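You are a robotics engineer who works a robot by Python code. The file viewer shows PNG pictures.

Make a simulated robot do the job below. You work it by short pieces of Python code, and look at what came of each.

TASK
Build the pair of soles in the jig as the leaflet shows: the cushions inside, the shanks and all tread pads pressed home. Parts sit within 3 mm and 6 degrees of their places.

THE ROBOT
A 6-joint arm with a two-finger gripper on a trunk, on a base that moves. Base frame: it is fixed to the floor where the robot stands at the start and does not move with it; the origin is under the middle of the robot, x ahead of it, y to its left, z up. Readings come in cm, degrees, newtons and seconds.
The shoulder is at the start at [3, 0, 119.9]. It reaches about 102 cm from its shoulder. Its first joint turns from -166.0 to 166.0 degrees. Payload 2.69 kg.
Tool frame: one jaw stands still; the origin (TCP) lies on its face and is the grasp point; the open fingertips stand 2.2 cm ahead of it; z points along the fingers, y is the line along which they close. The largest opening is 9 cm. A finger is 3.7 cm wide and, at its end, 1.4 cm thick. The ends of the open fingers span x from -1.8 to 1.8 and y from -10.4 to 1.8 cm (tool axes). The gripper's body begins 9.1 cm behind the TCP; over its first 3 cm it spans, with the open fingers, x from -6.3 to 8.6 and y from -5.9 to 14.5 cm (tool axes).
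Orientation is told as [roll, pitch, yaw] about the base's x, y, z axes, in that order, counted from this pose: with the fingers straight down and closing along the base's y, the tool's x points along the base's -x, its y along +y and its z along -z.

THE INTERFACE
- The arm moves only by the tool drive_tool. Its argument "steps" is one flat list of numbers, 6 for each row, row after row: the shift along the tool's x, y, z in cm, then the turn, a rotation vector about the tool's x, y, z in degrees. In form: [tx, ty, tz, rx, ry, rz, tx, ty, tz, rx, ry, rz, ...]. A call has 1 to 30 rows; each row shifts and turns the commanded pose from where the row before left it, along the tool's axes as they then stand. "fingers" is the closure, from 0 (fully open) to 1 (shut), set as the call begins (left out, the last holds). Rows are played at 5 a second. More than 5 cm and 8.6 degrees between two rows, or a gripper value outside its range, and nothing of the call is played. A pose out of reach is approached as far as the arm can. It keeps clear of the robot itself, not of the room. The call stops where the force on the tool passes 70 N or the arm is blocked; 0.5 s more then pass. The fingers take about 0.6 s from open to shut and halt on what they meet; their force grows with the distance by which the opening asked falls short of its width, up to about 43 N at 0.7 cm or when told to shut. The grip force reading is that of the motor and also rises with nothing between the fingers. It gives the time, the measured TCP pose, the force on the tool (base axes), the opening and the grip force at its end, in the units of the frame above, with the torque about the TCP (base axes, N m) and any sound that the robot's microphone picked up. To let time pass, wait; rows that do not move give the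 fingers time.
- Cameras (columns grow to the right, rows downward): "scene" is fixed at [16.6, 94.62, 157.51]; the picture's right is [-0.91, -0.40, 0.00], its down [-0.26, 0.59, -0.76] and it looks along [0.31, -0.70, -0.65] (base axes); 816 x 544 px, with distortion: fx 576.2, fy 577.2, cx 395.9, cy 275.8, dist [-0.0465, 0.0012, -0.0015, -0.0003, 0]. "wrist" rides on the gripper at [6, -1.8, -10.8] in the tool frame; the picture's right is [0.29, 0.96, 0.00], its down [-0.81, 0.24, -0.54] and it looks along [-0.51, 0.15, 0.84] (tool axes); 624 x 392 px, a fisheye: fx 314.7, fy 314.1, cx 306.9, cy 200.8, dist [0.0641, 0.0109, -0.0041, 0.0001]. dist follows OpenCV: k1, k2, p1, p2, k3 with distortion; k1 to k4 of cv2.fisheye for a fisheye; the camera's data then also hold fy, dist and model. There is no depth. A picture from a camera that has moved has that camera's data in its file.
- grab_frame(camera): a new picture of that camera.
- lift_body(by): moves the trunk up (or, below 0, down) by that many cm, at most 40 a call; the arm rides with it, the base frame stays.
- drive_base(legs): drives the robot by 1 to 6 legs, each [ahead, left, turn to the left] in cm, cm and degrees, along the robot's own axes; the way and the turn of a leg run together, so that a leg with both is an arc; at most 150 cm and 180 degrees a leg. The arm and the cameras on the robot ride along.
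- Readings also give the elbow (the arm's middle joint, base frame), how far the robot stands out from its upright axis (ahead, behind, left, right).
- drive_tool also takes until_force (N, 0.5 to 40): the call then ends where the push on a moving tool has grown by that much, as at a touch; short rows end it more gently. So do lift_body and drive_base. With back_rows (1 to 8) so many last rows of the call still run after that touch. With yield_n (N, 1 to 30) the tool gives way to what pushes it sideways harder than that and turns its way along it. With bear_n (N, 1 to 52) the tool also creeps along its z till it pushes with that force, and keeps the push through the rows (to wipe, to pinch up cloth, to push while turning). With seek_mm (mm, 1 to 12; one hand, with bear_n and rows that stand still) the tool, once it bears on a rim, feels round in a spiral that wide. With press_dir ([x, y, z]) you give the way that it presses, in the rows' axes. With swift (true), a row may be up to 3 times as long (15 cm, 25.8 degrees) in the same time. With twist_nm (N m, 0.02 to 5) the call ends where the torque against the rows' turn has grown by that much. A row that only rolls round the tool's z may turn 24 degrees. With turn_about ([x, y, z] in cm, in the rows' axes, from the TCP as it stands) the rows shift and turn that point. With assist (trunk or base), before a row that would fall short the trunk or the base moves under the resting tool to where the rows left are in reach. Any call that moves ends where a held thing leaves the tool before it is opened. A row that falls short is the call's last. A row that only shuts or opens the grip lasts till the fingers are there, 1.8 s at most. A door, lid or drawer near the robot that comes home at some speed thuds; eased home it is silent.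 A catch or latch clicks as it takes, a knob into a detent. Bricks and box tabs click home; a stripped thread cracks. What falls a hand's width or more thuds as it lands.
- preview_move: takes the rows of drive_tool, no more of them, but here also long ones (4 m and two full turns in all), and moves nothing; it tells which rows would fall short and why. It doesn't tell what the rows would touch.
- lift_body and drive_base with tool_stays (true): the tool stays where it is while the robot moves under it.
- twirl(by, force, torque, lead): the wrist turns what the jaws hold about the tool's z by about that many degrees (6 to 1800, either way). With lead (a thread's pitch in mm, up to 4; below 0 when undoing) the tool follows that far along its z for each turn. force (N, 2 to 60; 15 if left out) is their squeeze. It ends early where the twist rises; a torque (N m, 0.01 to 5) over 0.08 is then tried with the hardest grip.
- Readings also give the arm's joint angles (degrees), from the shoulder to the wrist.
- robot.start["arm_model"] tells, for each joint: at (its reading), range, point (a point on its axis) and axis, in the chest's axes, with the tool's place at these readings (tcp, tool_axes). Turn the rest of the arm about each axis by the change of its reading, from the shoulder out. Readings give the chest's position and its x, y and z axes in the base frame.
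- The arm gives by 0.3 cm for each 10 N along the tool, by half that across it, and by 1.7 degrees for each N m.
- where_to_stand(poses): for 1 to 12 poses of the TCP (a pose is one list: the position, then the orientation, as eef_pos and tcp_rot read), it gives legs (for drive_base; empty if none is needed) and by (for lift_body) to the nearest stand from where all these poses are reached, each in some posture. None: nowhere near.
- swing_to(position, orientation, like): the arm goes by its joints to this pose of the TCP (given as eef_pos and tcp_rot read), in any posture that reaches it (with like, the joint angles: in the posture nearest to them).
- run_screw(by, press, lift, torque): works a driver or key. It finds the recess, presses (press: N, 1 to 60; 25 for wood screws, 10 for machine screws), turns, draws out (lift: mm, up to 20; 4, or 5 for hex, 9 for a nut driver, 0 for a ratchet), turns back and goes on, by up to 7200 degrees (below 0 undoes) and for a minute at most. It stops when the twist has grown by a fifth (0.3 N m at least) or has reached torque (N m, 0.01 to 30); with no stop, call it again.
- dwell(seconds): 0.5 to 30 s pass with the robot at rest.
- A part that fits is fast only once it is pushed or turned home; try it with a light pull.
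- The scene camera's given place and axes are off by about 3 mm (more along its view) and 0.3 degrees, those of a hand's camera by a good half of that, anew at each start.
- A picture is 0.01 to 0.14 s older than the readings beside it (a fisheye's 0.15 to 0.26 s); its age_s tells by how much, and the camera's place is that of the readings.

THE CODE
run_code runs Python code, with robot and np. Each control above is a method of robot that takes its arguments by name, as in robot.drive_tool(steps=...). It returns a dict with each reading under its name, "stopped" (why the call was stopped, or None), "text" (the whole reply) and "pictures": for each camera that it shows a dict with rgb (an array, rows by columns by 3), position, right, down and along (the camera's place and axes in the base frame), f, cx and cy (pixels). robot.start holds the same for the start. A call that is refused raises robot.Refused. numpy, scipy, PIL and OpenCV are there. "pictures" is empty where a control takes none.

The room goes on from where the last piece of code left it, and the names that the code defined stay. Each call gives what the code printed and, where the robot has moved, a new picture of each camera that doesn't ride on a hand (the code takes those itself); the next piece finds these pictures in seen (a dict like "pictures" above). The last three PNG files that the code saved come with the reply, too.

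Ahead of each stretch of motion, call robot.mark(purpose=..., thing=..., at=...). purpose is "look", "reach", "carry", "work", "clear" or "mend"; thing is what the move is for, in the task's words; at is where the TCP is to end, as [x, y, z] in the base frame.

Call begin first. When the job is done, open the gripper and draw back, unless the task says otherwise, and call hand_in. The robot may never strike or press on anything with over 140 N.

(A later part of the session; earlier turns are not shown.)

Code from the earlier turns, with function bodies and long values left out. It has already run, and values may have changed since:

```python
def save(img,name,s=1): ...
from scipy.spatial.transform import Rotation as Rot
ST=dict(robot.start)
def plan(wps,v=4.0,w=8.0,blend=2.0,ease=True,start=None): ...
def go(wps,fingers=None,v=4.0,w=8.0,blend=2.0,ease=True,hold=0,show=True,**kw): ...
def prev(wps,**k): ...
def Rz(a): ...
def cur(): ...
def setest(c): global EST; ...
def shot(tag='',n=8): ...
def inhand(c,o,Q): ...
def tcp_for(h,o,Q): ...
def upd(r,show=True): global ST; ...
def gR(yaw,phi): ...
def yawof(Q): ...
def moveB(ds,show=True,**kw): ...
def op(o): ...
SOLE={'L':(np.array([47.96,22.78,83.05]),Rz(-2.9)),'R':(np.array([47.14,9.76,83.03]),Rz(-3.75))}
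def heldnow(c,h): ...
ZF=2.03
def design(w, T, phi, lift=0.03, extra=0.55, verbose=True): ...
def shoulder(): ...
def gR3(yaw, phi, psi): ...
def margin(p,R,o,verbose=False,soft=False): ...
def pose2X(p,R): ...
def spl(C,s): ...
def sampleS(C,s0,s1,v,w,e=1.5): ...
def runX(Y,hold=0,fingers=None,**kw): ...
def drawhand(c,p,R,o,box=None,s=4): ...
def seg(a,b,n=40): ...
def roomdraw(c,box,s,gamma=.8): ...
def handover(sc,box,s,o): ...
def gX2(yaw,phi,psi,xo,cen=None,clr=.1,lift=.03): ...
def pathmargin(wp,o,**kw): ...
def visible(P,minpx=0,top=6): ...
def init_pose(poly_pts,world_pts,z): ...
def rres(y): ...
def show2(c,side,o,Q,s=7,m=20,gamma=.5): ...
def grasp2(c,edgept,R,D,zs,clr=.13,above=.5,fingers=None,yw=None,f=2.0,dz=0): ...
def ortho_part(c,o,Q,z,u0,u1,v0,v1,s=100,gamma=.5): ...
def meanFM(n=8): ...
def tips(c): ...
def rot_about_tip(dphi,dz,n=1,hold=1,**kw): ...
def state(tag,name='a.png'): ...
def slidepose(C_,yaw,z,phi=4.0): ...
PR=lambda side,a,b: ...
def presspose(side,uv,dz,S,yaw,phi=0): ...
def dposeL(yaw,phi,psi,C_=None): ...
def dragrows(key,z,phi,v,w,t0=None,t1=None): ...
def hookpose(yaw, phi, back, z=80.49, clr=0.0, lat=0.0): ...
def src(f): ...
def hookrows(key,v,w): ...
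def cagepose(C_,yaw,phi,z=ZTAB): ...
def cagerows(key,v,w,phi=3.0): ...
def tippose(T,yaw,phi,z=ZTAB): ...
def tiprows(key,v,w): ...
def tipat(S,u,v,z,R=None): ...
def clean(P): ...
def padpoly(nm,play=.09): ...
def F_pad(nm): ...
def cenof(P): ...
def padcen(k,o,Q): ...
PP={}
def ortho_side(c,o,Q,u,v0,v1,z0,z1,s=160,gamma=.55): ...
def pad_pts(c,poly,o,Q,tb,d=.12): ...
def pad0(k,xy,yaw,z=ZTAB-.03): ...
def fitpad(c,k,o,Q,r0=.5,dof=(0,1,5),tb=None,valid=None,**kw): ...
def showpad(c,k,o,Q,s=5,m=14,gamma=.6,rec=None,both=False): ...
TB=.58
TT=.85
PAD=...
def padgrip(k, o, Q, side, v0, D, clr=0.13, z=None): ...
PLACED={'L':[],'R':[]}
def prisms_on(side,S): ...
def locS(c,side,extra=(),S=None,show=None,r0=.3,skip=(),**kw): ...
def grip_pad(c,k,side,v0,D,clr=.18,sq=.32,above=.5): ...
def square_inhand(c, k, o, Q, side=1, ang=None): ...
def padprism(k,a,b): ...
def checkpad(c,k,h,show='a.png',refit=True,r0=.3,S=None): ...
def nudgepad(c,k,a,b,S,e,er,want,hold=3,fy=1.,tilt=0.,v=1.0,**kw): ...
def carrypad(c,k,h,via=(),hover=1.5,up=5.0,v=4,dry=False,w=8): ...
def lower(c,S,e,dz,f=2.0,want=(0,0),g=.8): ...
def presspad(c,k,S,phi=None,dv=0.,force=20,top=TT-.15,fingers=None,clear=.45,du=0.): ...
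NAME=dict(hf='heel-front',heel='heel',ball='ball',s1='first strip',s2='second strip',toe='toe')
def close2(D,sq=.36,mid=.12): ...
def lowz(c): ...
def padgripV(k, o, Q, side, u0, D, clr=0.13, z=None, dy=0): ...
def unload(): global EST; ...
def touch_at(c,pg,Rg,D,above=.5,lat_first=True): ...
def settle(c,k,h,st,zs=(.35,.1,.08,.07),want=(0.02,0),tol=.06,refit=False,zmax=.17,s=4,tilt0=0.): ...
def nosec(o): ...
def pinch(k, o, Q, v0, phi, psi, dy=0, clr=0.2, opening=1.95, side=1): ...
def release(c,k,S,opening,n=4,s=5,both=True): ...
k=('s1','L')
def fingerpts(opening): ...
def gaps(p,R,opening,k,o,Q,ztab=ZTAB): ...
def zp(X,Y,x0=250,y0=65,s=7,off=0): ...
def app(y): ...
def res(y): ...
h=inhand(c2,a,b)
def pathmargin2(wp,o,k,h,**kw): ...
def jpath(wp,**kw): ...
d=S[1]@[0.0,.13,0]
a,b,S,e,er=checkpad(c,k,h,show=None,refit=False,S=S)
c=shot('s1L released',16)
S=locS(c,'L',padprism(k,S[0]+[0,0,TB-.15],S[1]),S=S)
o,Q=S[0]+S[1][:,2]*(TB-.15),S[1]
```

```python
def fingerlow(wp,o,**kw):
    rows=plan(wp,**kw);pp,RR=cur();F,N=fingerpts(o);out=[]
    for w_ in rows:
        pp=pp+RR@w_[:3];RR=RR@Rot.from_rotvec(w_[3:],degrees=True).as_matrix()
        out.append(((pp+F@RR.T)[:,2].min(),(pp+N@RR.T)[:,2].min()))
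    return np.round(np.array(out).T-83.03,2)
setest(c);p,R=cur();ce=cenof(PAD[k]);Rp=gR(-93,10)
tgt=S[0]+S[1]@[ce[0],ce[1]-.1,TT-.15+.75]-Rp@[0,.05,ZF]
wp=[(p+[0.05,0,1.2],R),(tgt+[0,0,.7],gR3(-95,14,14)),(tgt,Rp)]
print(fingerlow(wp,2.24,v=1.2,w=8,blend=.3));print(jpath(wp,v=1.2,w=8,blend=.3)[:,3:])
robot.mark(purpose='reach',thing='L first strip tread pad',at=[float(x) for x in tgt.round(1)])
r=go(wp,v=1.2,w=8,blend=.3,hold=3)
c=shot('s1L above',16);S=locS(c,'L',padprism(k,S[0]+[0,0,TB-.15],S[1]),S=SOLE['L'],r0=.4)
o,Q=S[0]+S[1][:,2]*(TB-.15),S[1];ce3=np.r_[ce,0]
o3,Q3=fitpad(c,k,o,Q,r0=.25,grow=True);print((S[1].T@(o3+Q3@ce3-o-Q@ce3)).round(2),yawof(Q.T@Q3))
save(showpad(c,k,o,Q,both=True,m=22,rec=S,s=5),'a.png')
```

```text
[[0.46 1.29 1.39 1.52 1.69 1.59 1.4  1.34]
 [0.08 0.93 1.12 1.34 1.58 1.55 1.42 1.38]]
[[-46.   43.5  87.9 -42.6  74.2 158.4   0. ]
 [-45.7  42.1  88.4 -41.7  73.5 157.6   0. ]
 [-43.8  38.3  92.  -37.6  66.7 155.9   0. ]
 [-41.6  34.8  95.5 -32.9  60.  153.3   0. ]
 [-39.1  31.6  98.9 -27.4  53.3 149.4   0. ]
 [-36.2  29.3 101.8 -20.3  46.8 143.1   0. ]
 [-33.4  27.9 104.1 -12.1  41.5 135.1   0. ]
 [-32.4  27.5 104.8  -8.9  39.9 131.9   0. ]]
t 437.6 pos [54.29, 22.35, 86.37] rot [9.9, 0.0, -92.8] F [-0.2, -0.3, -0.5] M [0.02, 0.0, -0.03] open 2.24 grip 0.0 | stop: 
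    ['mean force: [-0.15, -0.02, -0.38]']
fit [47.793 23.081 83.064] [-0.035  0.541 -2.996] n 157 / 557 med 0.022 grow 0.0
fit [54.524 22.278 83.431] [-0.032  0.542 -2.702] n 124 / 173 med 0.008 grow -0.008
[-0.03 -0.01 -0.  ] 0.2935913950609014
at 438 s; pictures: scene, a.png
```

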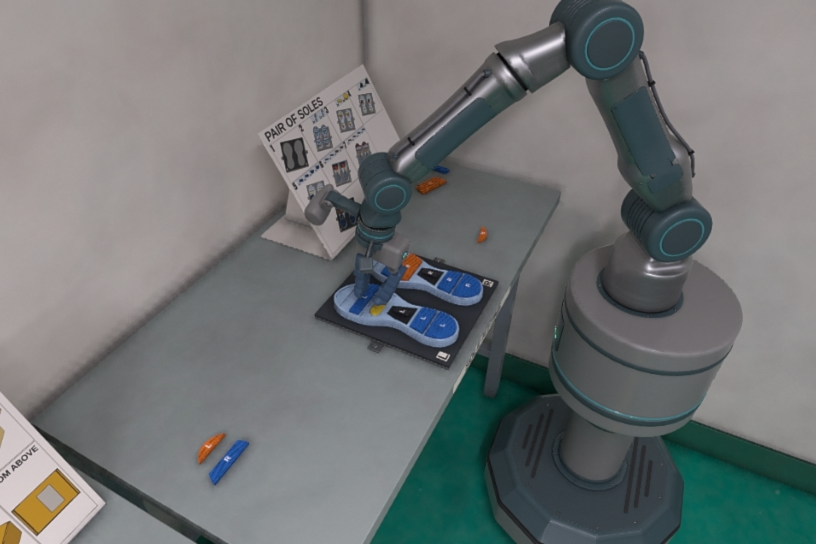

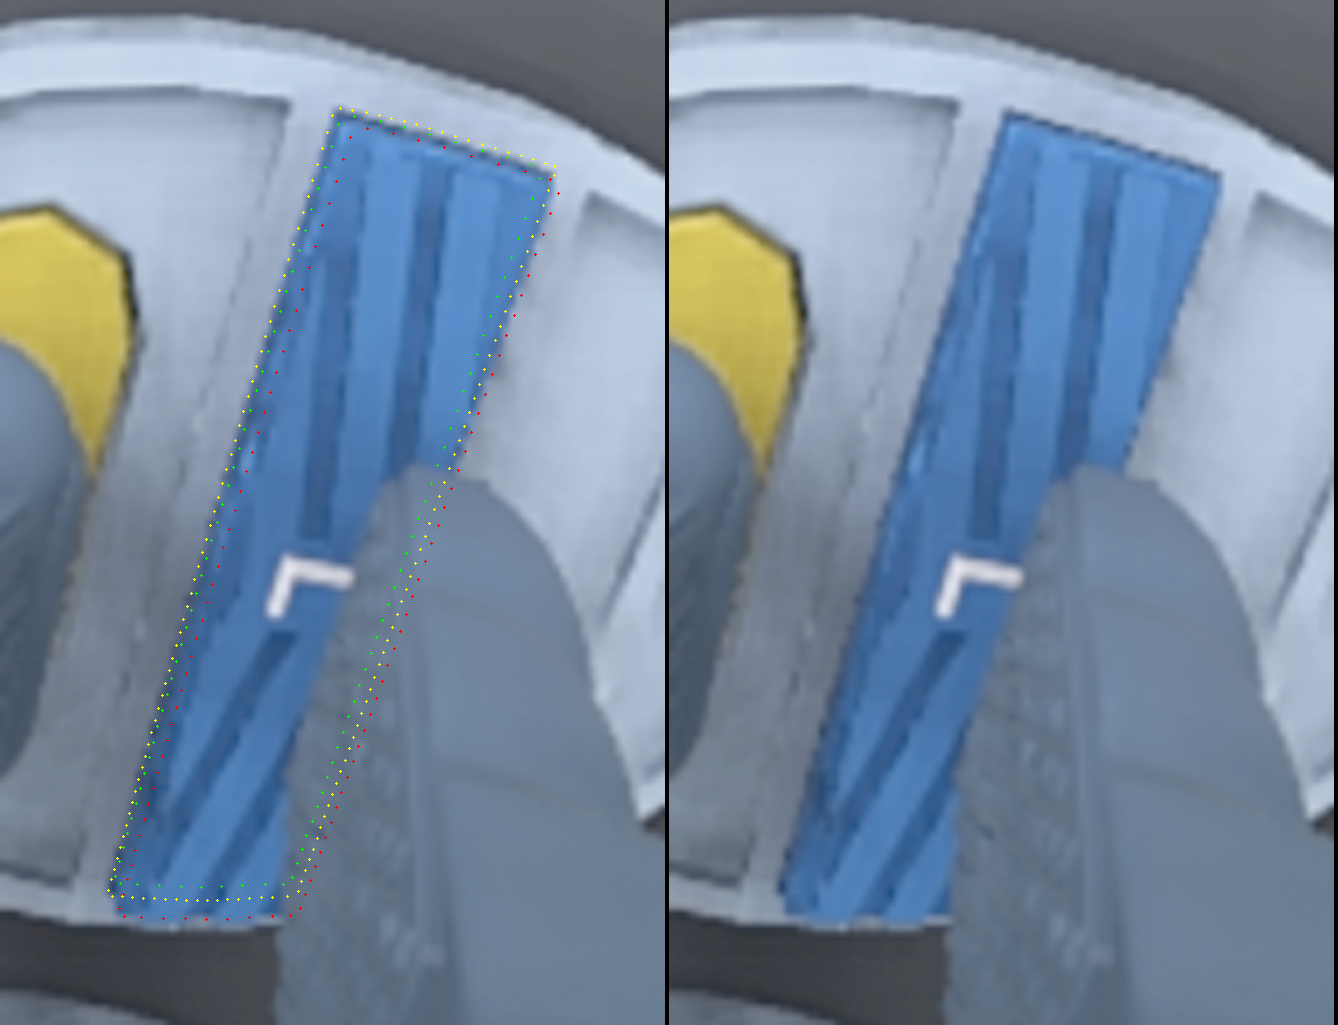

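```python
def pressnow(c,k,S,force=20,top=TT-.15,clear=.4,dv=0.,du=0.):
    setest(c);p,R=cur();ce=cenof(PAD[k]);tgt=S[0]+S[1]@[ce[0]+du,ce[1]+dv,top+clear]-R@[0,.05,ZF]
    robot.mark(purpose='work',thing='%s %s tread pad'%(k[1],NAME[k[0]]),at=[float(x) for x in (tgt-[0,0,clear+.15]).round(1)])
    moveB([tgt-p])
    r=upd(robot.drive_tool(steps=[0.]*(6*7),bear_n=force,press_dir=[float(x) for x in R.T@[0,0,-1]]))
    c=shot('%s%s pressed'%k);print('   tip in sole frame',(S[1].T@(c['p']+c['R']@[0,0,ZF]-S[0])).round(2),'SNAP' if 'snap' in r['text'] else 'no snap')
    return c,'snap' in r['text']
c,sn=pressnow(c,k,S)
if sn: PLACED['L'].append('s1');SOLE['L']=(S[0],Rz(yawof(S[1])))
print(PLACED,NAME)
kk=('ball','L');print(PP[kk]);print(visible(list(padcen(kk,*PP[kk])) if False else [59.5,-25.7,80.7],top=8))
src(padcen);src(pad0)
```

```text
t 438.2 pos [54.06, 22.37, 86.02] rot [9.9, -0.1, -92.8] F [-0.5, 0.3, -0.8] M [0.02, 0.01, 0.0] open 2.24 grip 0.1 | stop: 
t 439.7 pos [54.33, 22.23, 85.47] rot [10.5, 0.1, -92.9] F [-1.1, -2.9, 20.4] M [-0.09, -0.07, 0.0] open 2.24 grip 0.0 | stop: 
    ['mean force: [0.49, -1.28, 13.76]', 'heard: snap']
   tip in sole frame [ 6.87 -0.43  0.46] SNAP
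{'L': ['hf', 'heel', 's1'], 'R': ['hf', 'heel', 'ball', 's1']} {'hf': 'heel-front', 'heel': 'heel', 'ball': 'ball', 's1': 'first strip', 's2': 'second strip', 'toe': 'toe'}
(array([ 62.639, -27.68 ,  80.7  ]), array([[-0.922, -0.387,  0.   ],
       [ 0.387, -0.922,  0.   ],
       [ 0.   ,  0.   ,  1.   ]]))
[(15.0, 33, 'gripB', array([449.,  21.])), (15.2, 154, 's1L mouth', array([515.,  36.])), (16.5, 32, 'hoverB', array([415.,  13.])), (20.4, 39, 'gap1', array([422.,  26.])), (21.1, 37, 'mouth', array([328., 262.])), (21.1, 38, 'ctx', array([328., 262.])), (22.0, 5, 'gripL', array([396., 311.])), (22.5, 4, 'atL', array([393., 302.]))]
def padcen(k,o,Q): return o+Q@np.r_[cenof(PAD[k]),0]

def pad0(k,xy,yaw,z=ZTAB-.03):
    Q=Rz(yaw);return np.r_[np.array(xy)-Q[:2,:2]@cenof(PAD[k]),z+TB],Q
at 440 s; pictures: scene
```

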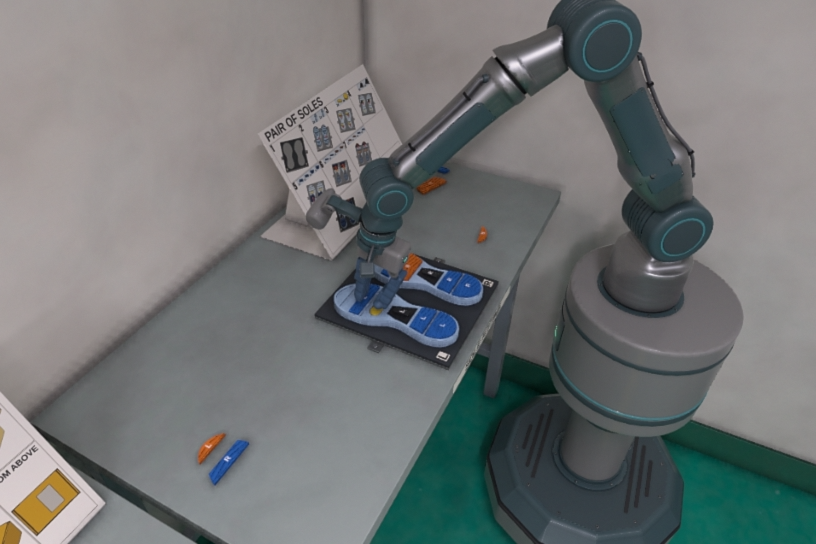

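```python
k=('ball','L');o,Q=PP[k];SH=shoulder()
D=design(3.3,.6,9.5,extra=.8)
pg,Rg,yw=padgrip(k,o,Q,1,2.3,D);print(pg,yw)
for dz in (0,2.2,5,8): margin(pg+[0,0,dz],Rg,D['pre'],True)
p,R=unload()
wp=[(p+[0,0,3.5],R),([52,5,91.5],gR(-40,10)),([52,-16,91],gR(30,10)),(pg+[-1.2,0,5.5],gR(yw-4,9.5)),(pg+[0,0,2.3],Rg)]
print(pathmargin(wp,D['pre'],v=4,w=8.3,blend=1.5));print(jpath(wp,v=4,w=8.3,blend=1.5)[::3]);prev(wp,v=4,w=8.3,blend=1.5)
```

```text
{'w': 3.3, 'T': 0.6, 'phi': 9.5, 'o': 3.25, 'pre': 4.05, 'H': 2.26, 'Hpre': 2.41, 'hf': 0.28, 'tip': 0.26, 'ballb': 0.03}
[ 56.99  -27.806  82.562] 67.25137228744333
leaflet 1.7 (mov), back 22.6 (body), right 5.6 (cam), strut 5.0 (mov), table 8.9 (body) reach 60.3
leaflet 2.6 (mov), back 22.6 (body), right 5.6 (cam), strut 5.0 (mov), table 9.0 (fixed) reach 60.6
leaflet 4.0 (mov), back 22.6 (body), right 5.6 (cam), strut 5.4 (mov), table 9.0 (fixed) reach 61.1
leaflet 5.5 (mov), back 22.6 (body), right 5.6 (cam), strut 6.3 (mov), table 9.0 (fixed) reach 61.9
[9.  9.  9.  9.  9.  9.  9.  9.  9.  9.  9.  9.  9.  9.  9.  9.  9.  9.  8.7 7.1 5.7 3.6 2.6]
[[ 54.3  22.3  86.1 -32.7  27.9 104.7  -9.3  39.2 132.3   0. ]
 [ 53.5  16.3  89.4 -25.7  20.4 110.8  -2.7  38.7 102.1   0. ]
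 [ 52.5   8.5  90.9 -15.2  15.2 116.1   6.6  39.7  61.    0. ]
 [ 52.    1.   91.4  -4.3  14.1 116.7  12.3  44.7  22.6   0. ]
 [ 52.   -6.1  91.2   5.3  16.3 113.8  12.9  51.1 -10.7   0. ]
 [ 52.  -13.3  91.1  13.1  19.8 108.9   9.9  57.5 -39.9   0. ]
 [ 53.7 -21.2  89.7  19.6  26.7 100.3   4.8  62.1 -67.1   0. ]
 [ 56.6 -27.8  86.   23.3  35.8  90.8   0.2  63.  -89.2   0. ]]
23 every row is in reach
at 440 s; pictures: scene
```

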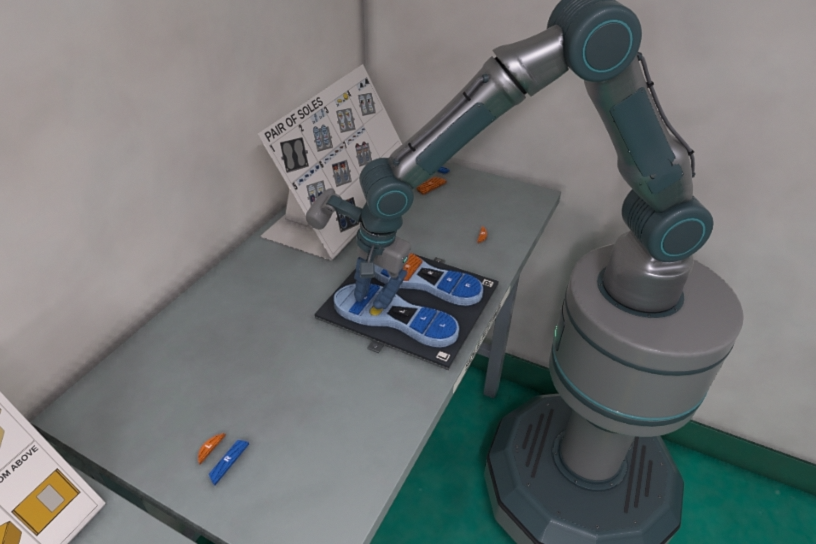

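```python
def go2(wp,fingers,n0=3,hold=4,**kw):
    rows=np.vstack([plan(wp,**kw),np.zeros((hold,6))])
    r=upd(robot.drive_tool(steps=[float(x) for x in rows[:n0].ravel()]),False)
    for i in range(n0,len(rows),30):
        if r['stopped']: print('STOP',r['stopped']);break
        r=upd(robot.drive_tool(steps=[float(x) for x in rows[i:i+30].ravel()],fingers=float(fingers)))
    return r
p,R=unload()
robot.mark(purpose='reach',thing='L ball tread pad',at=[float(x) for x in pg.round(1)])
r=go2(wp,op(D['pre']+.08),n0=2,v=4,w=8.3,blend=1.5)
c=shot('ballL hover');o,Q=fitpad(c,k,o,Q,r0=.6,grow=True);o,Q=fitpad(c,k,o,Q,r0=.25,grow=True)
save(c['rgb'],'w.png',2);save(showpad(c,k,o,Q,both=True,s=4),'a.png')
```

```text
t 446.3 pos [56.66, -27.91, 85.29] rot [9.9, 0.3, 66.9] F [-0.5, 0.0, 0.6] M [-0.01, -0.03, -0.02] open 4.08 grip 0.1 | stop: 
    ['mean force: [-0.11, -0.09, -0.27]']
fit [ 59.585 -25.481  80.7  ] [  0.      0.    157.662] n 184 / 184 med 0.015 grow 0.028
fit [ 59.584 -25.483  80.7  ] [  0.      0.    157.662] n 184 / 184 med 0.016 grow 0.028
at 446 s; pictures: scene, w.png, a.png
```

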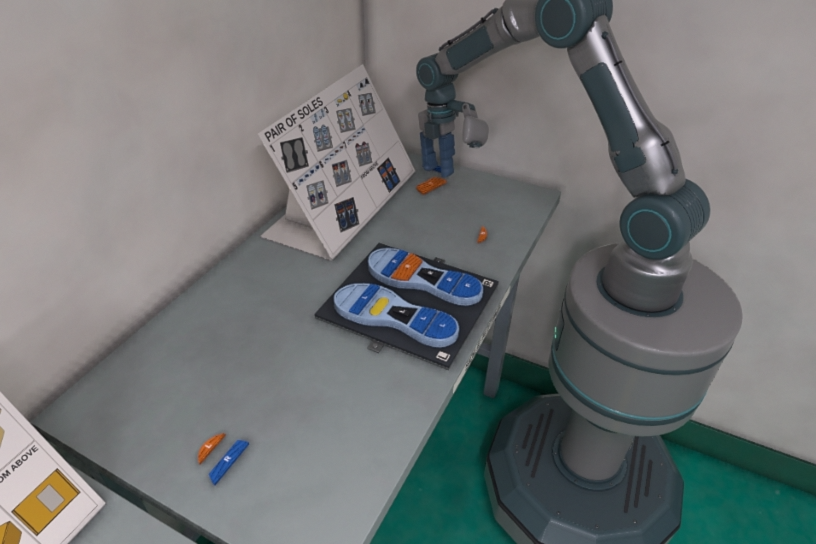

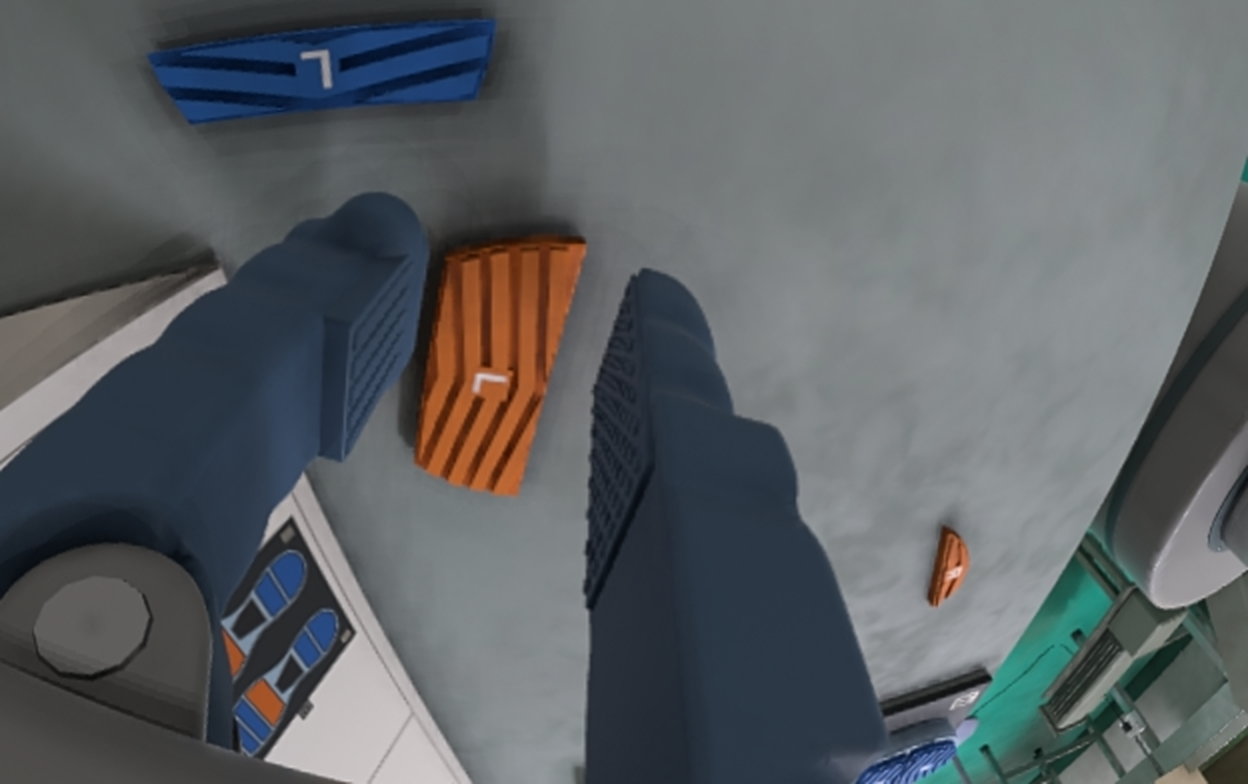

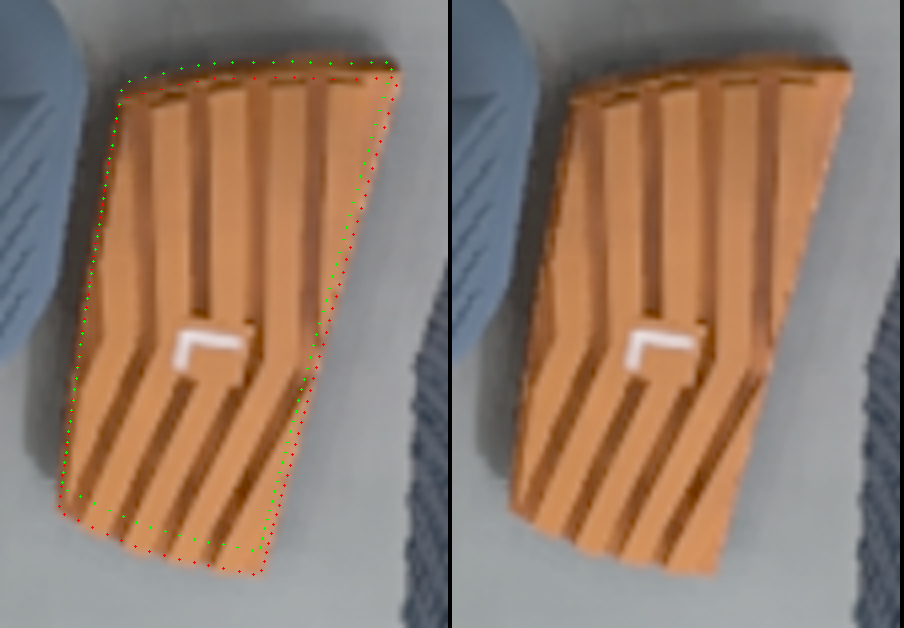

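```python
for kk in [('s2','L'),('toe','R')]:
    a_,b_=fitpad(c,kk,*PP[kk],r0=.5,grow=True);print(kk,padcen(kk,*PP[kk]).round(2),padcen(kk,a_,b_).round(2))
    if kk[0]=='s2': PP[kk]=(a_,b_)
pg,Rg,yw=padgrip(k,o,Q,1,2.2,D);margin(pg,Rg,4.08,True)
zt=touch_at(c,pg,Rg,D)
c=shot('ballL down');o,Q=fitpad(c,k,o,Q,r0=.25,grow=True);print(gaps(c['p'],c['R'],ST['opening'],k,o,Q),lowz(c))
save(showpad(c,k,o,Q,both=True,s=4,m=30),'a.png')
```

```text
fit [ 61.743 -34.362  80.7  ] [ 0.     0.    81.521] n 158 / 158 med 0.007 grow 0.008
('s2', 'L') [ 61.61 -34.34  80.7 ] [ 61.74 -34.36  80.7 ]
fit [ 40.885 -10.45   80.7  ] [   0.       0.    -172.488] n 111 / 112 med 0.022 grow -0.076
('toe', 'R') [ 40.66 -10.17  80.7 ] [ 40.89 -10.45  80.7 ]
leaflet 1.5 (mov), back 22.4 (body), right 6.0 (cam), strut 4.6 (mov), table 8.9 (body) reach 60.3
t 449.0 pos [57.25, -27.51, 82.53] rot [9.5, -0.1, 67.5] F [0.5, -0.5, 1.7] M [-0.06, 0.0, -0.02] open 4.08 grip 0.1 | stop: stopped in row 9: the force on the tool changed by as much as was aske
   touch at 80.12
fit [ 59.505 -25.578  80.7  ] [  0.      0.    157.543] n 149 / 184 med 0.017 grow 0.04
[ 0.13  0.45  0.4   0.65  3.13 -0.03] 80.14424818265009
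at 449 s; pictures: scene, a.png
```

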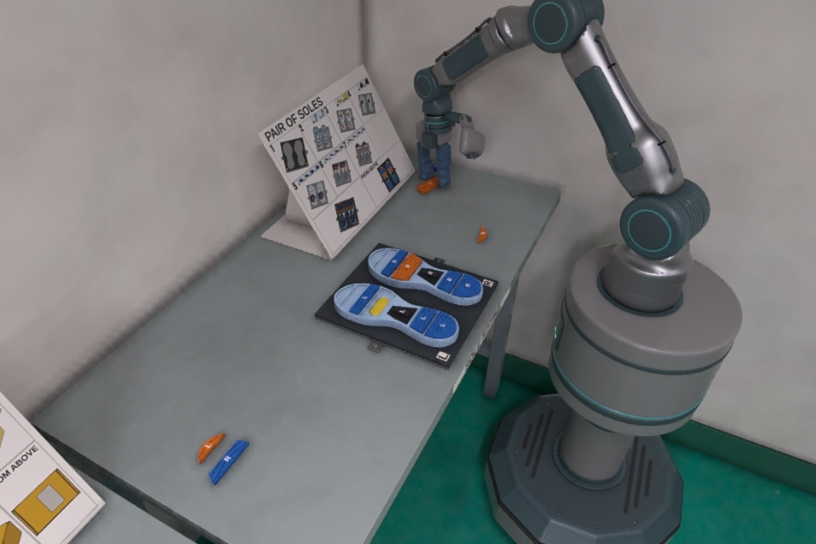

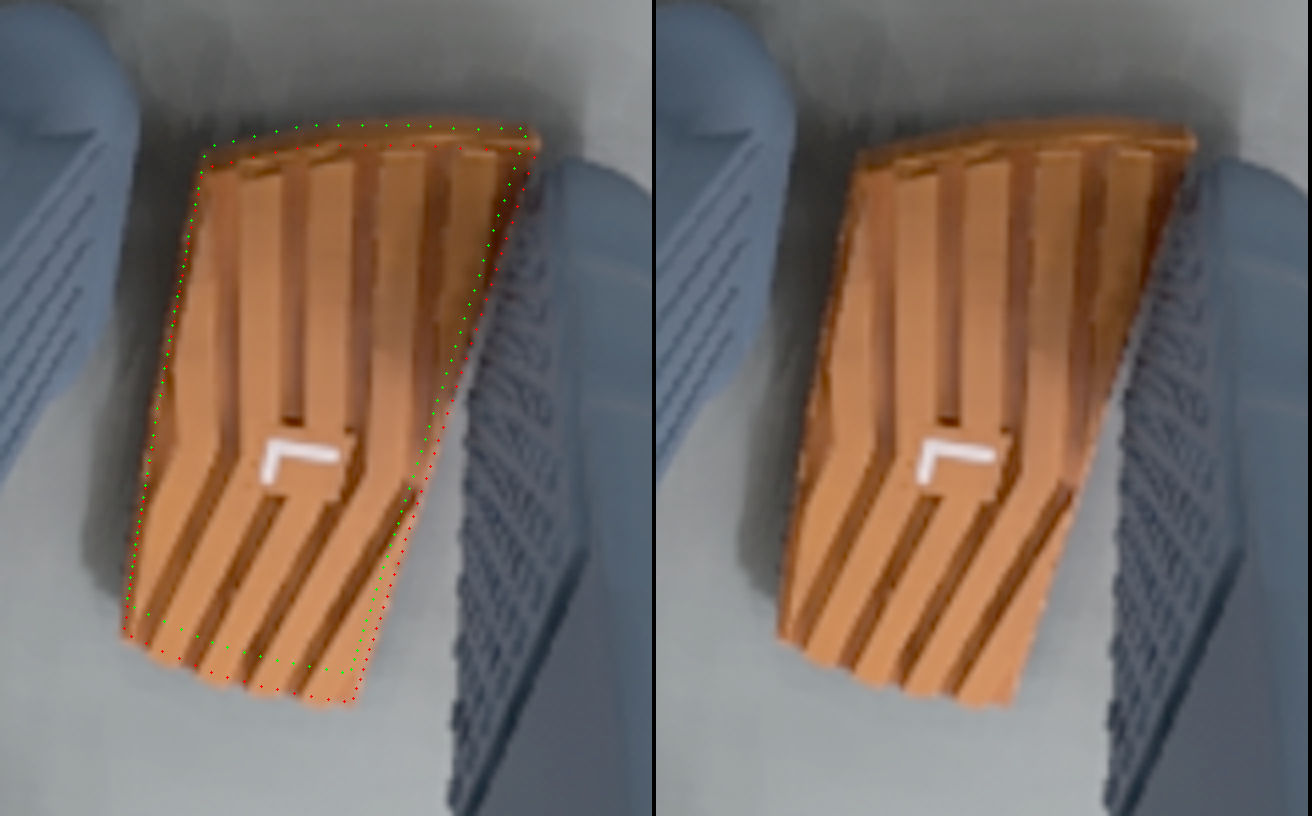

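```python
setest(c);r=close2(D)
c=shot('ballL grip');o,Q=fitpad(c,k,o,Q,r0=.3,grow=True);o2,Q2=square_inhand(c,k,o,Q,1);print(lowz(c),pose2X(c['p'],c['R']))
save(showpad(c,k,o2,Q2,both=True,s=4,m=30),'a.png')
```

```text
t 449.7 pos [57.27, -27.45, 82.53] rot [9.4, -0.1, 67.5] F [1.6, -0.1, 3.4] M [-0.05, -0.03, -0.02] open 3.4 grip 0.0 | stop: 
    ['mean force: [0.39, -0.31, 2.59]']
t 450.7 pos [57.25, -27.48, 82.52] rot [9.6, -0.1, 68.0] F [0.1, 0.8, 1.1] M [-0.03, -0.02, 0.0] open 3.25 grip 23.4 | stop: 
    ['mean force: [0.93, -0.31, 1.38]']
fit [ 59.419 -25.531  80.7  ] [  0.      0.    159.074] n 111 / 184 med 0.026 grow 0.056
fit [ 59.389 -25.525  80.7  ] [  0.      0.    157.972] n 115 / 184 med 0.056 grow 0.0
80.23915541149418 [ 57.146 -27.474  82.471  67.972   9.472   0.081]
at 451 s; pictures: scene, a.png
```

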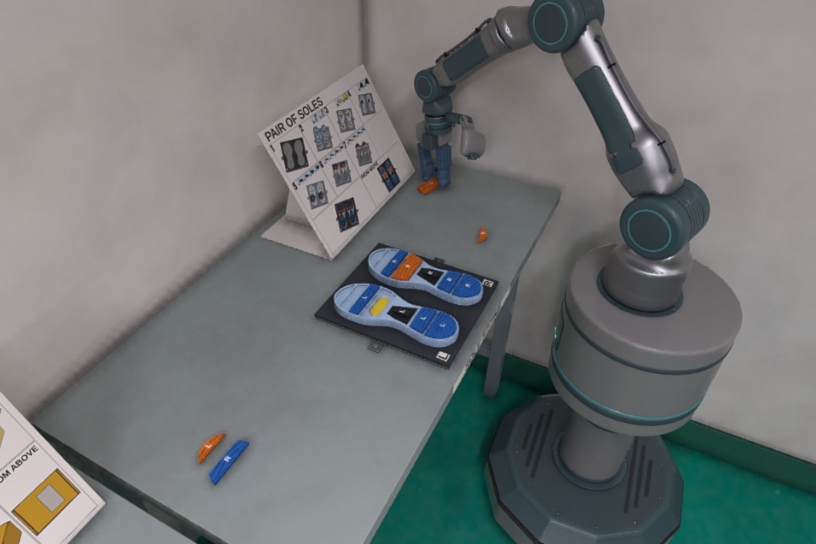

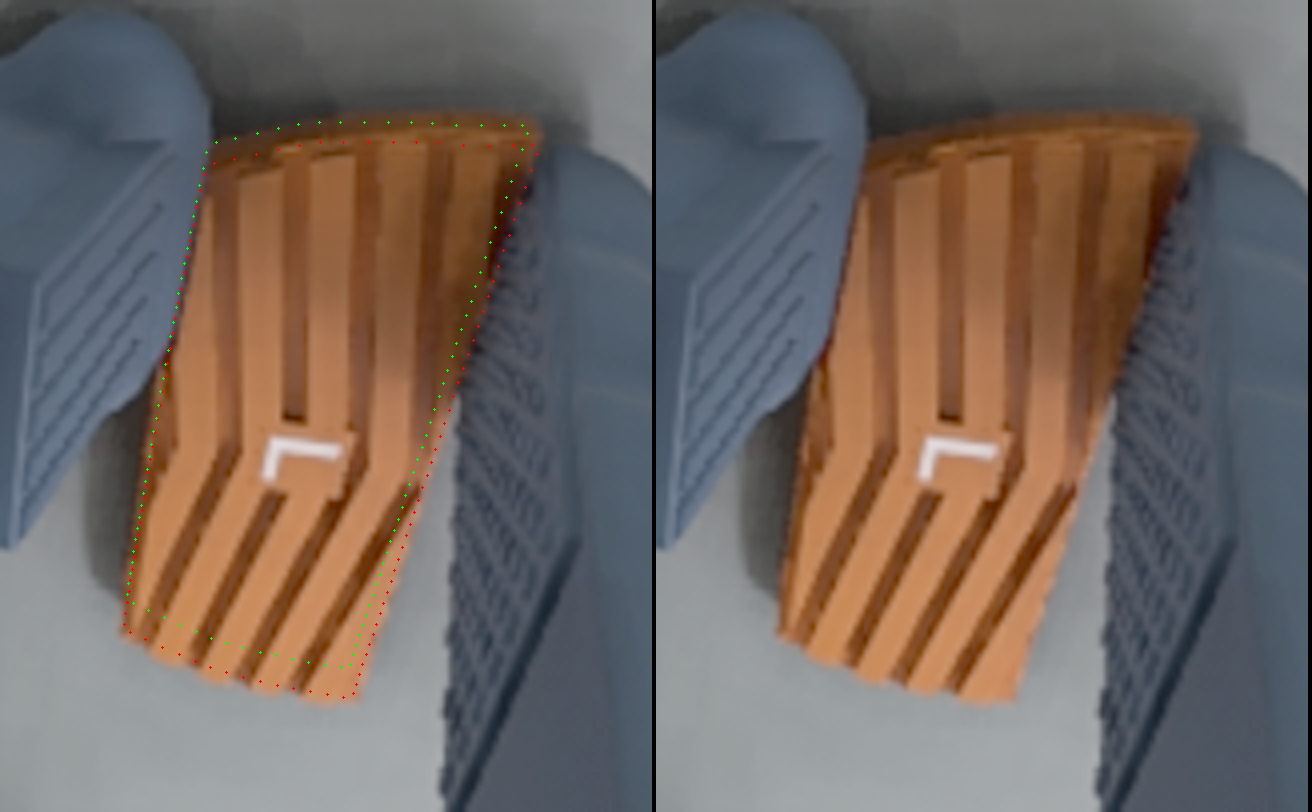

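```python
o3,Q3=fitpad(c,k,o+[0,0,.1],Q,r0=.25,grow=True)
o4,Q4=fitpad(c,k,o+[0,0,.1],Q,r0=.25,dof=(0,1,2,5))
Qm=Rz((yawof(Q3)+157.97)/2);ce3=np.r_[cenof(PAD[k]),0]
o2,Q2=fitpad(c,k,o3+Q3@ce3-Qm@ce3,Qm,r0=.2,dof=(0,1),grow=True)
h=inhand(c,o2,Q2);setest(c);p0,R0_=cur();S=SOLE['L']
pT,RT=tcp_for(h,S[0]+[0,0,TB+1.6],S[1]);print(pose2X(pT,RT))
wp=[(p0+[0,0,1.5],R0_),(p0+[-1.5,0,4.5],R0_),([51.5,-16,90.5],gR(30,10)),([51.5,5,91],gR(-40,10)),(pT+[0,-1,2.0],RT),(pT,RT)]
print(pathmargin2(wp,3.25,k,h,v=4,w=8.3,blend=1.2));prev(wp,v=4,w=8.3,blend=1.2)
```

```text
fit [ 59.398 -25.599  80.8  ] [  0.      0.    158.866] n 111 / 184 med 0.025 grow 0.037
fit [ 59.37  -25.705  80.957] [  0.     0.   158.74] n 112 / 184 med 0.027 grow 0.0
fit [ 59.375 -25.601  80.8  ] [  0.      0.    158.418] n 112 / 184 med 0.022 grow 0.039
[ 52.934  24.799  86.915 -93.442   9.472   0.081]
[[ 2.8  5.5  6.9  8.3  9.   9.   9.   9.   9.   9.   9.   9.   9.   9.   9.   9.   9.   9.   9.   9.   9.   9.   9. ]
 [ 3.3  5.8  6.8  7.6  8.5  9.6 10.3 10.5 10.6 10.7 10.8 11.  11.3 11.8 12.3 12.7 13.1 13.5 14.1 14.6 15.6 16.3 15.8]
 [81.5 84.5 85.5 86.2 87.  87.7 88.2 88.3 88.4 88.4 88.5 88.5 88.6 88.6 88.7 88.4 88.1 87.8 87.5 87.2 86.9 85.8 84.7]]
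23 every row is in reach
at 451 s; pictures: scene
```

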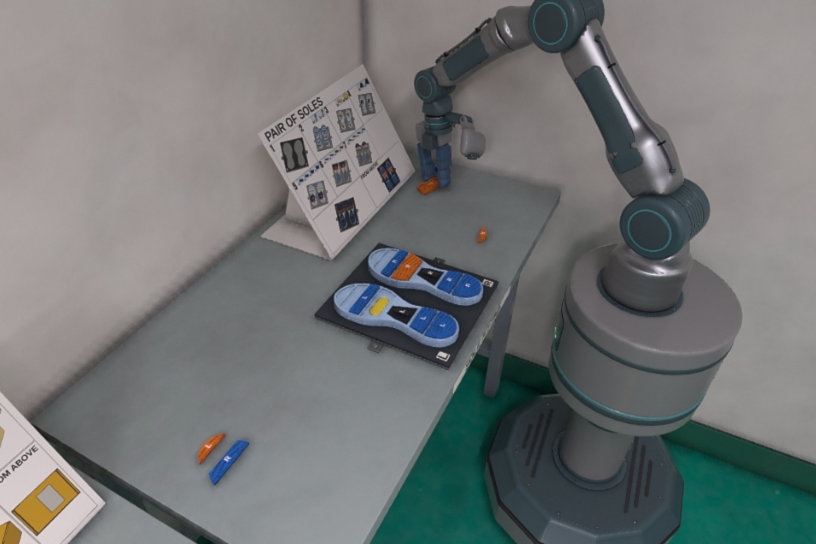

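```python
setest(c)
robot.mark(purpose='carry',thing='L ball tread pad',at=[float(x) for x in (pT-[0,0,1.6]).round(1)])
r=go(wp,v=4,w=8.3,blend=1.2,hold=4)
c=shot('ballL over');a,b=heldnow(c,h)
a5,b5=fitpad(c,k,a,b,r0=.2,grow=True);print((b.T@(a5+b5@ce3-a-b@ce3)).round(2),yawof(b.T@b5))
st=checkpad(c,k,h,show='w.png',refit=False)
save(showpad(c,k,st[0],st[1],both=True,m=25,rec=st[2],s=4),'a.png')
```

```text
t 457.0 pos [53.05, 24.87, 86.74] rot [9.3, -0.1, -93.6] F [-0.4, 0.2, 0.2] M [0.01, -0.01, 0.01] open 3.25 grip 23.2 | stop: 
    ['mean force: [0.1, 0.13, -0.25]']
fit [51.479 22.318 85.125] [ 0.013  0.22  -2.256] n 110 / 184 med 0.021 grow 0.065
[-0.02 -0.05 -0.  ] 0.910703313132504
fit [47.76 23.12 83.16] [ 0.01   0.354 -2.778] n 90 / 469 med 0.024 grow 0.0
   bottom centre - place [0.099 0.007 1.408] turn [ 0.002 -0.134 -0.389]
at 457 s; pictures: scene, w.png, a.png
```

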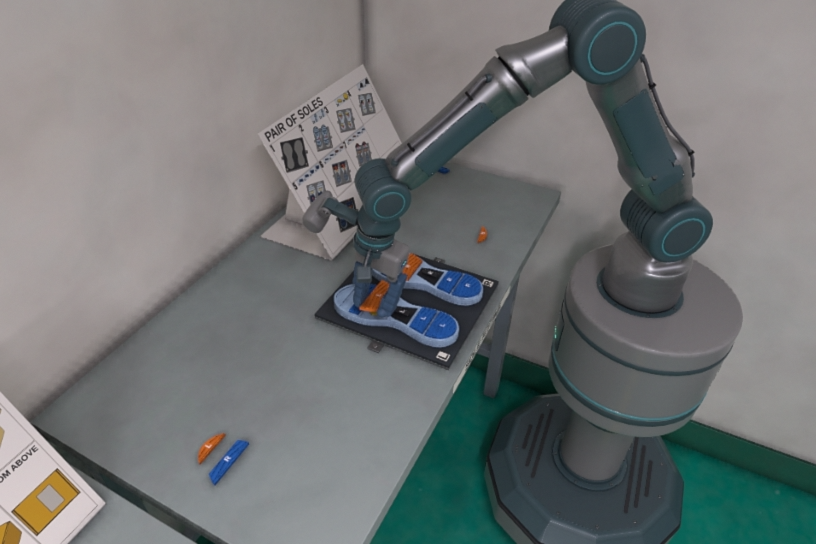

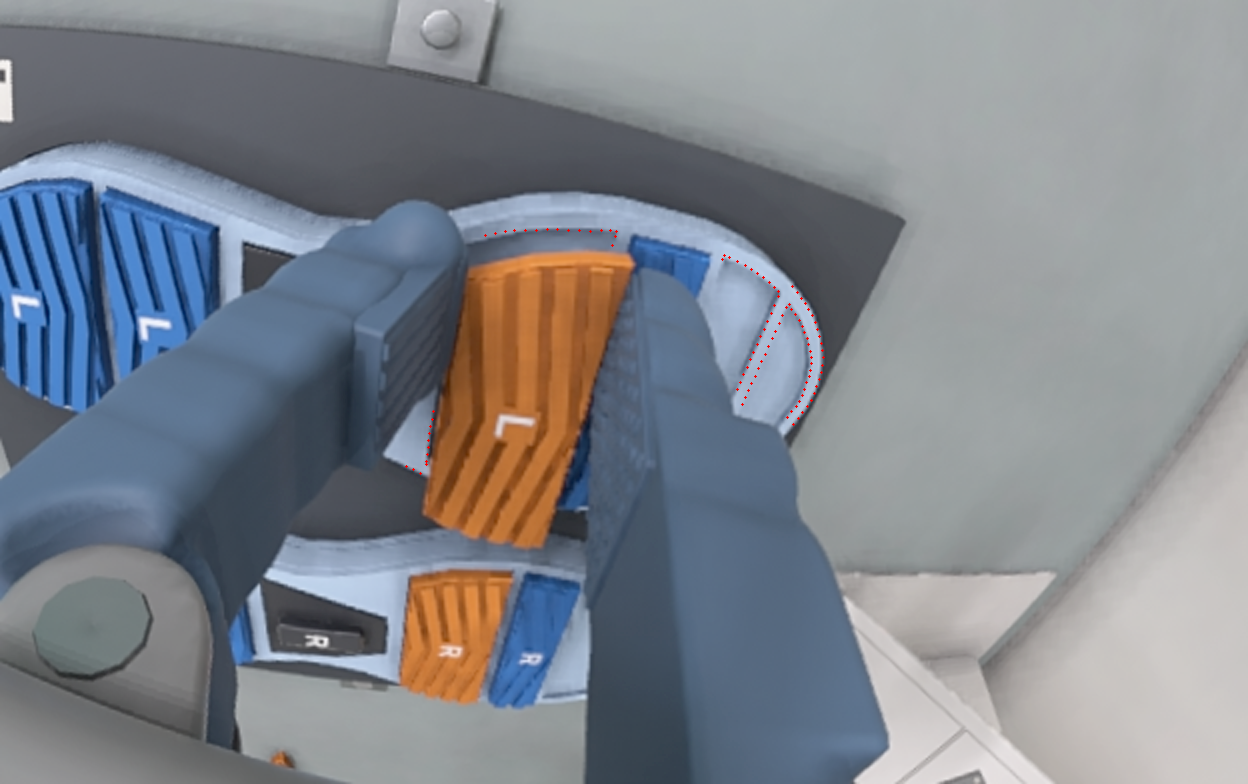

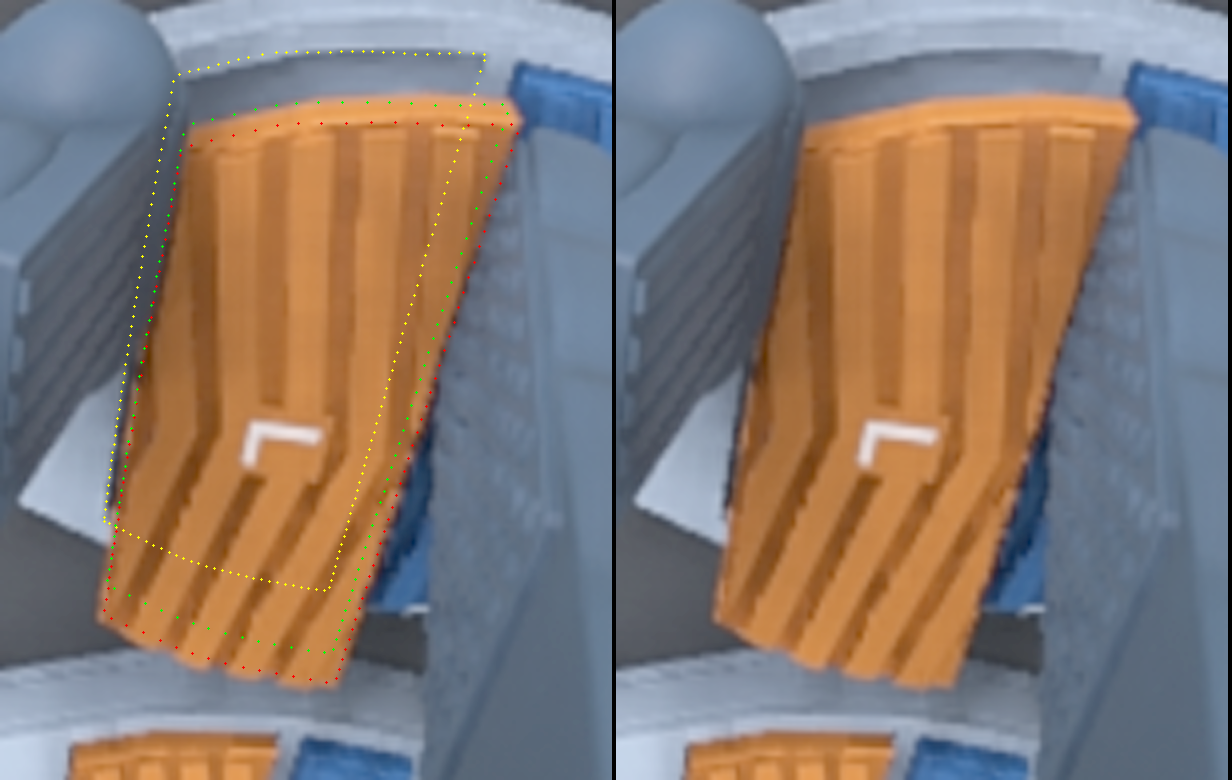

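```python
c,st,good=settle(c,k,h,st,zs=(.4,.1),want=(0.0,0.0),s=5)
print(good)
```

```text
t 458.1 pos [52.92, 24.91, 86.02] rot [9.7, 0.0, -93.1] F [0.7, 0.1, 0.0] M [0.01, -0.01, 0.0] open 3.25 grip 23.2 | stop: 
    ['mean force: [-0.11, 0.0, -0.75]']
fit [47.751 23.204 83.198] [ 0.017  0.535 -2.865] n 94 / 469 med 0.023 grow 0.0
   bottom centre - place [ 0.041 -0.036  0.467] turn [ 0.07  -0.704  0.202]
t 459.0 pos [53.04, 24.84, 85.46] rot [9.7, 0.0, -93.1] F [1.0, 0.2, 0.5] M [0.0, -0.05, 0.02] open 3.25 grip 23.3 | stop: 
    ['mean force: [0.71, -0.15, 0.1]']
fit [47.793 23.143 83.136] [ 0.043  0.574 -2.885] n 78 / 469 med 0.022 grow 0.0
   bottom centre - place [0.065 0.032 0.054] turn [ 0.072 -0.784  0.197]
False
at 459 s; pictures: scene, a.png
```

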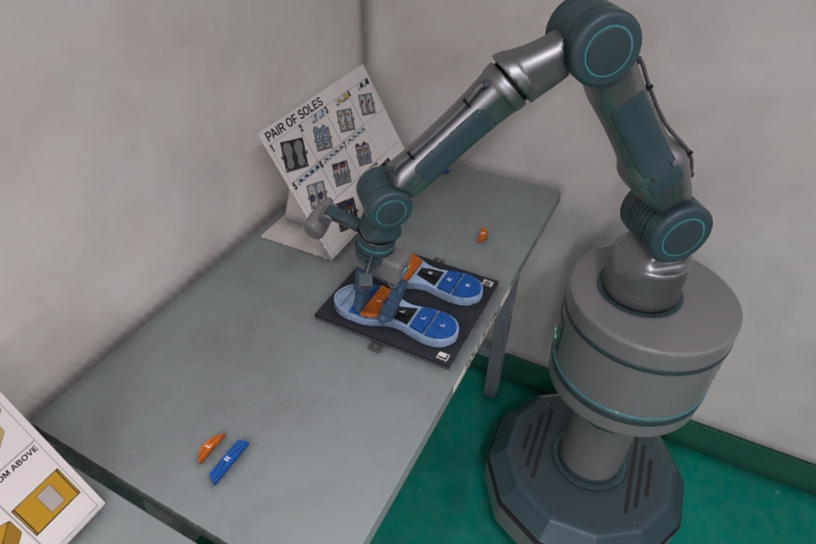

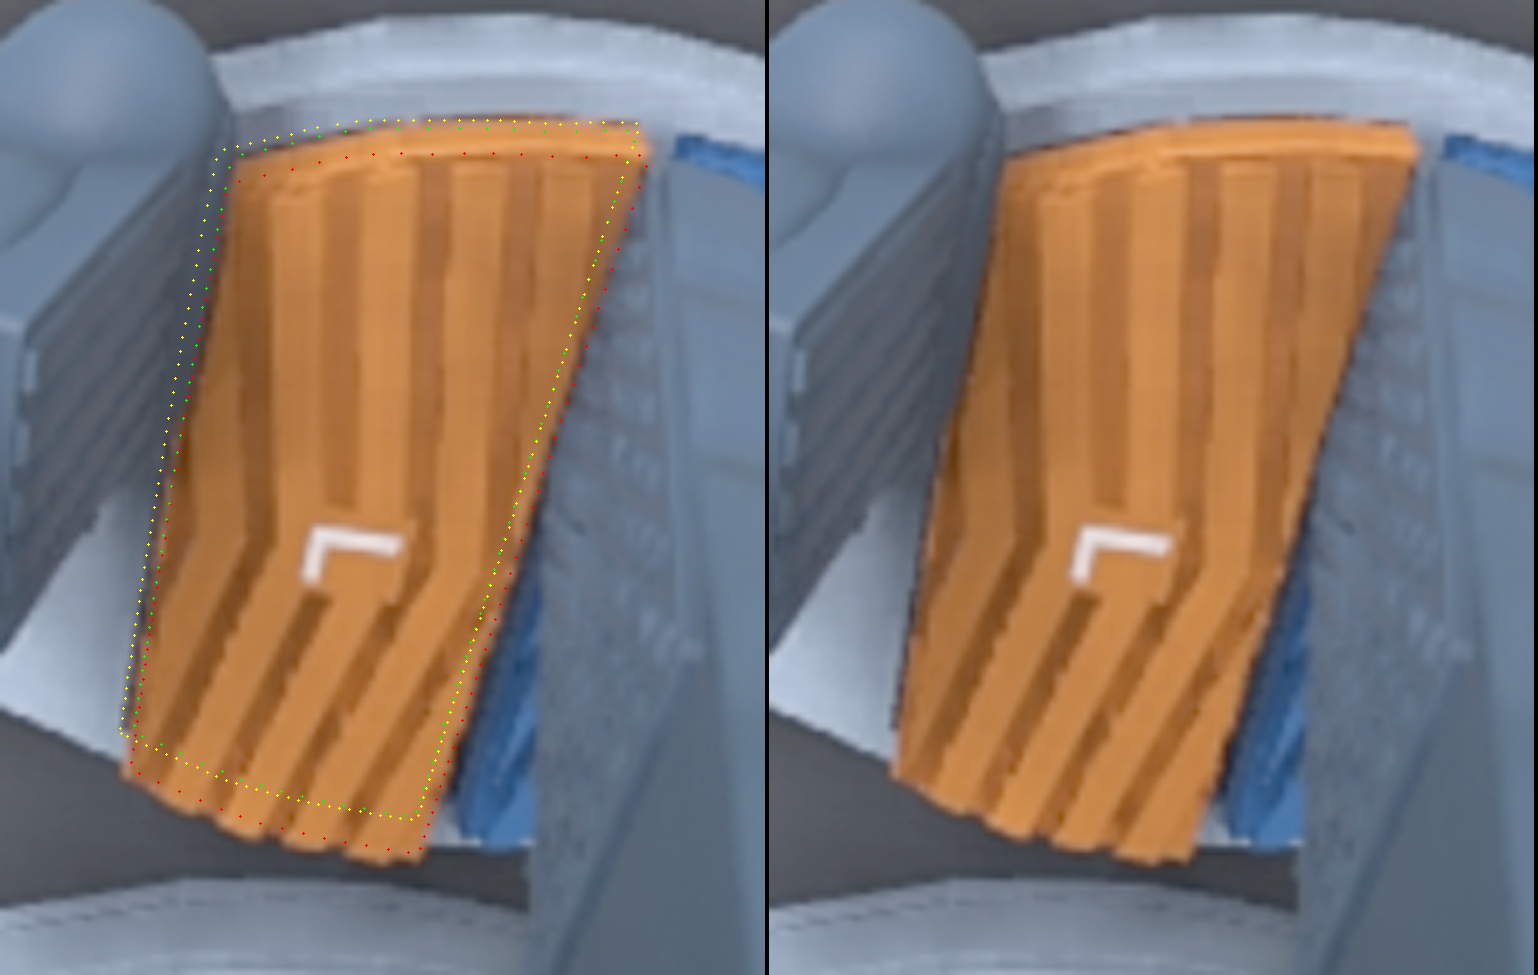

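```python
a,b,S,e,er=st;setest(c);d=S[1]@[-.06,-.05,0]
r=moveB([(d[0],d[1],-.02),(0,0,-.05),(0,0,0),(0,0,0),(0,0,0)])
c=shot('ballL low');st=checkpad(c,k,h,show=None,refit=False,S=S);a,b,S,e,er=st
save(showpad(c,k,a,b,both=True,m=25,rec=S,s=5),'a.png')
```

```text
t 460.1 pos [53.01, 24.8, 85.4] rot [9.7, 0.1, -93.1] F [-0.1, 1.0, 1.9] M [0.02, -0.03, -0.02] open 3.25 grip 23.5 | stop: 
    ['mean force: [0.0, 1.09, 1.13]']
fit [47.834 23.13  83.165] [ 0.069  0.622 -2.936] n 81 / 469 med 0.019 grow 0.0
   bottom centre - place [ 0.026 -0.042  0.043] turn [ 0.113 -0.816  0.286]
at 460 s; pictures: scene, a.png
```

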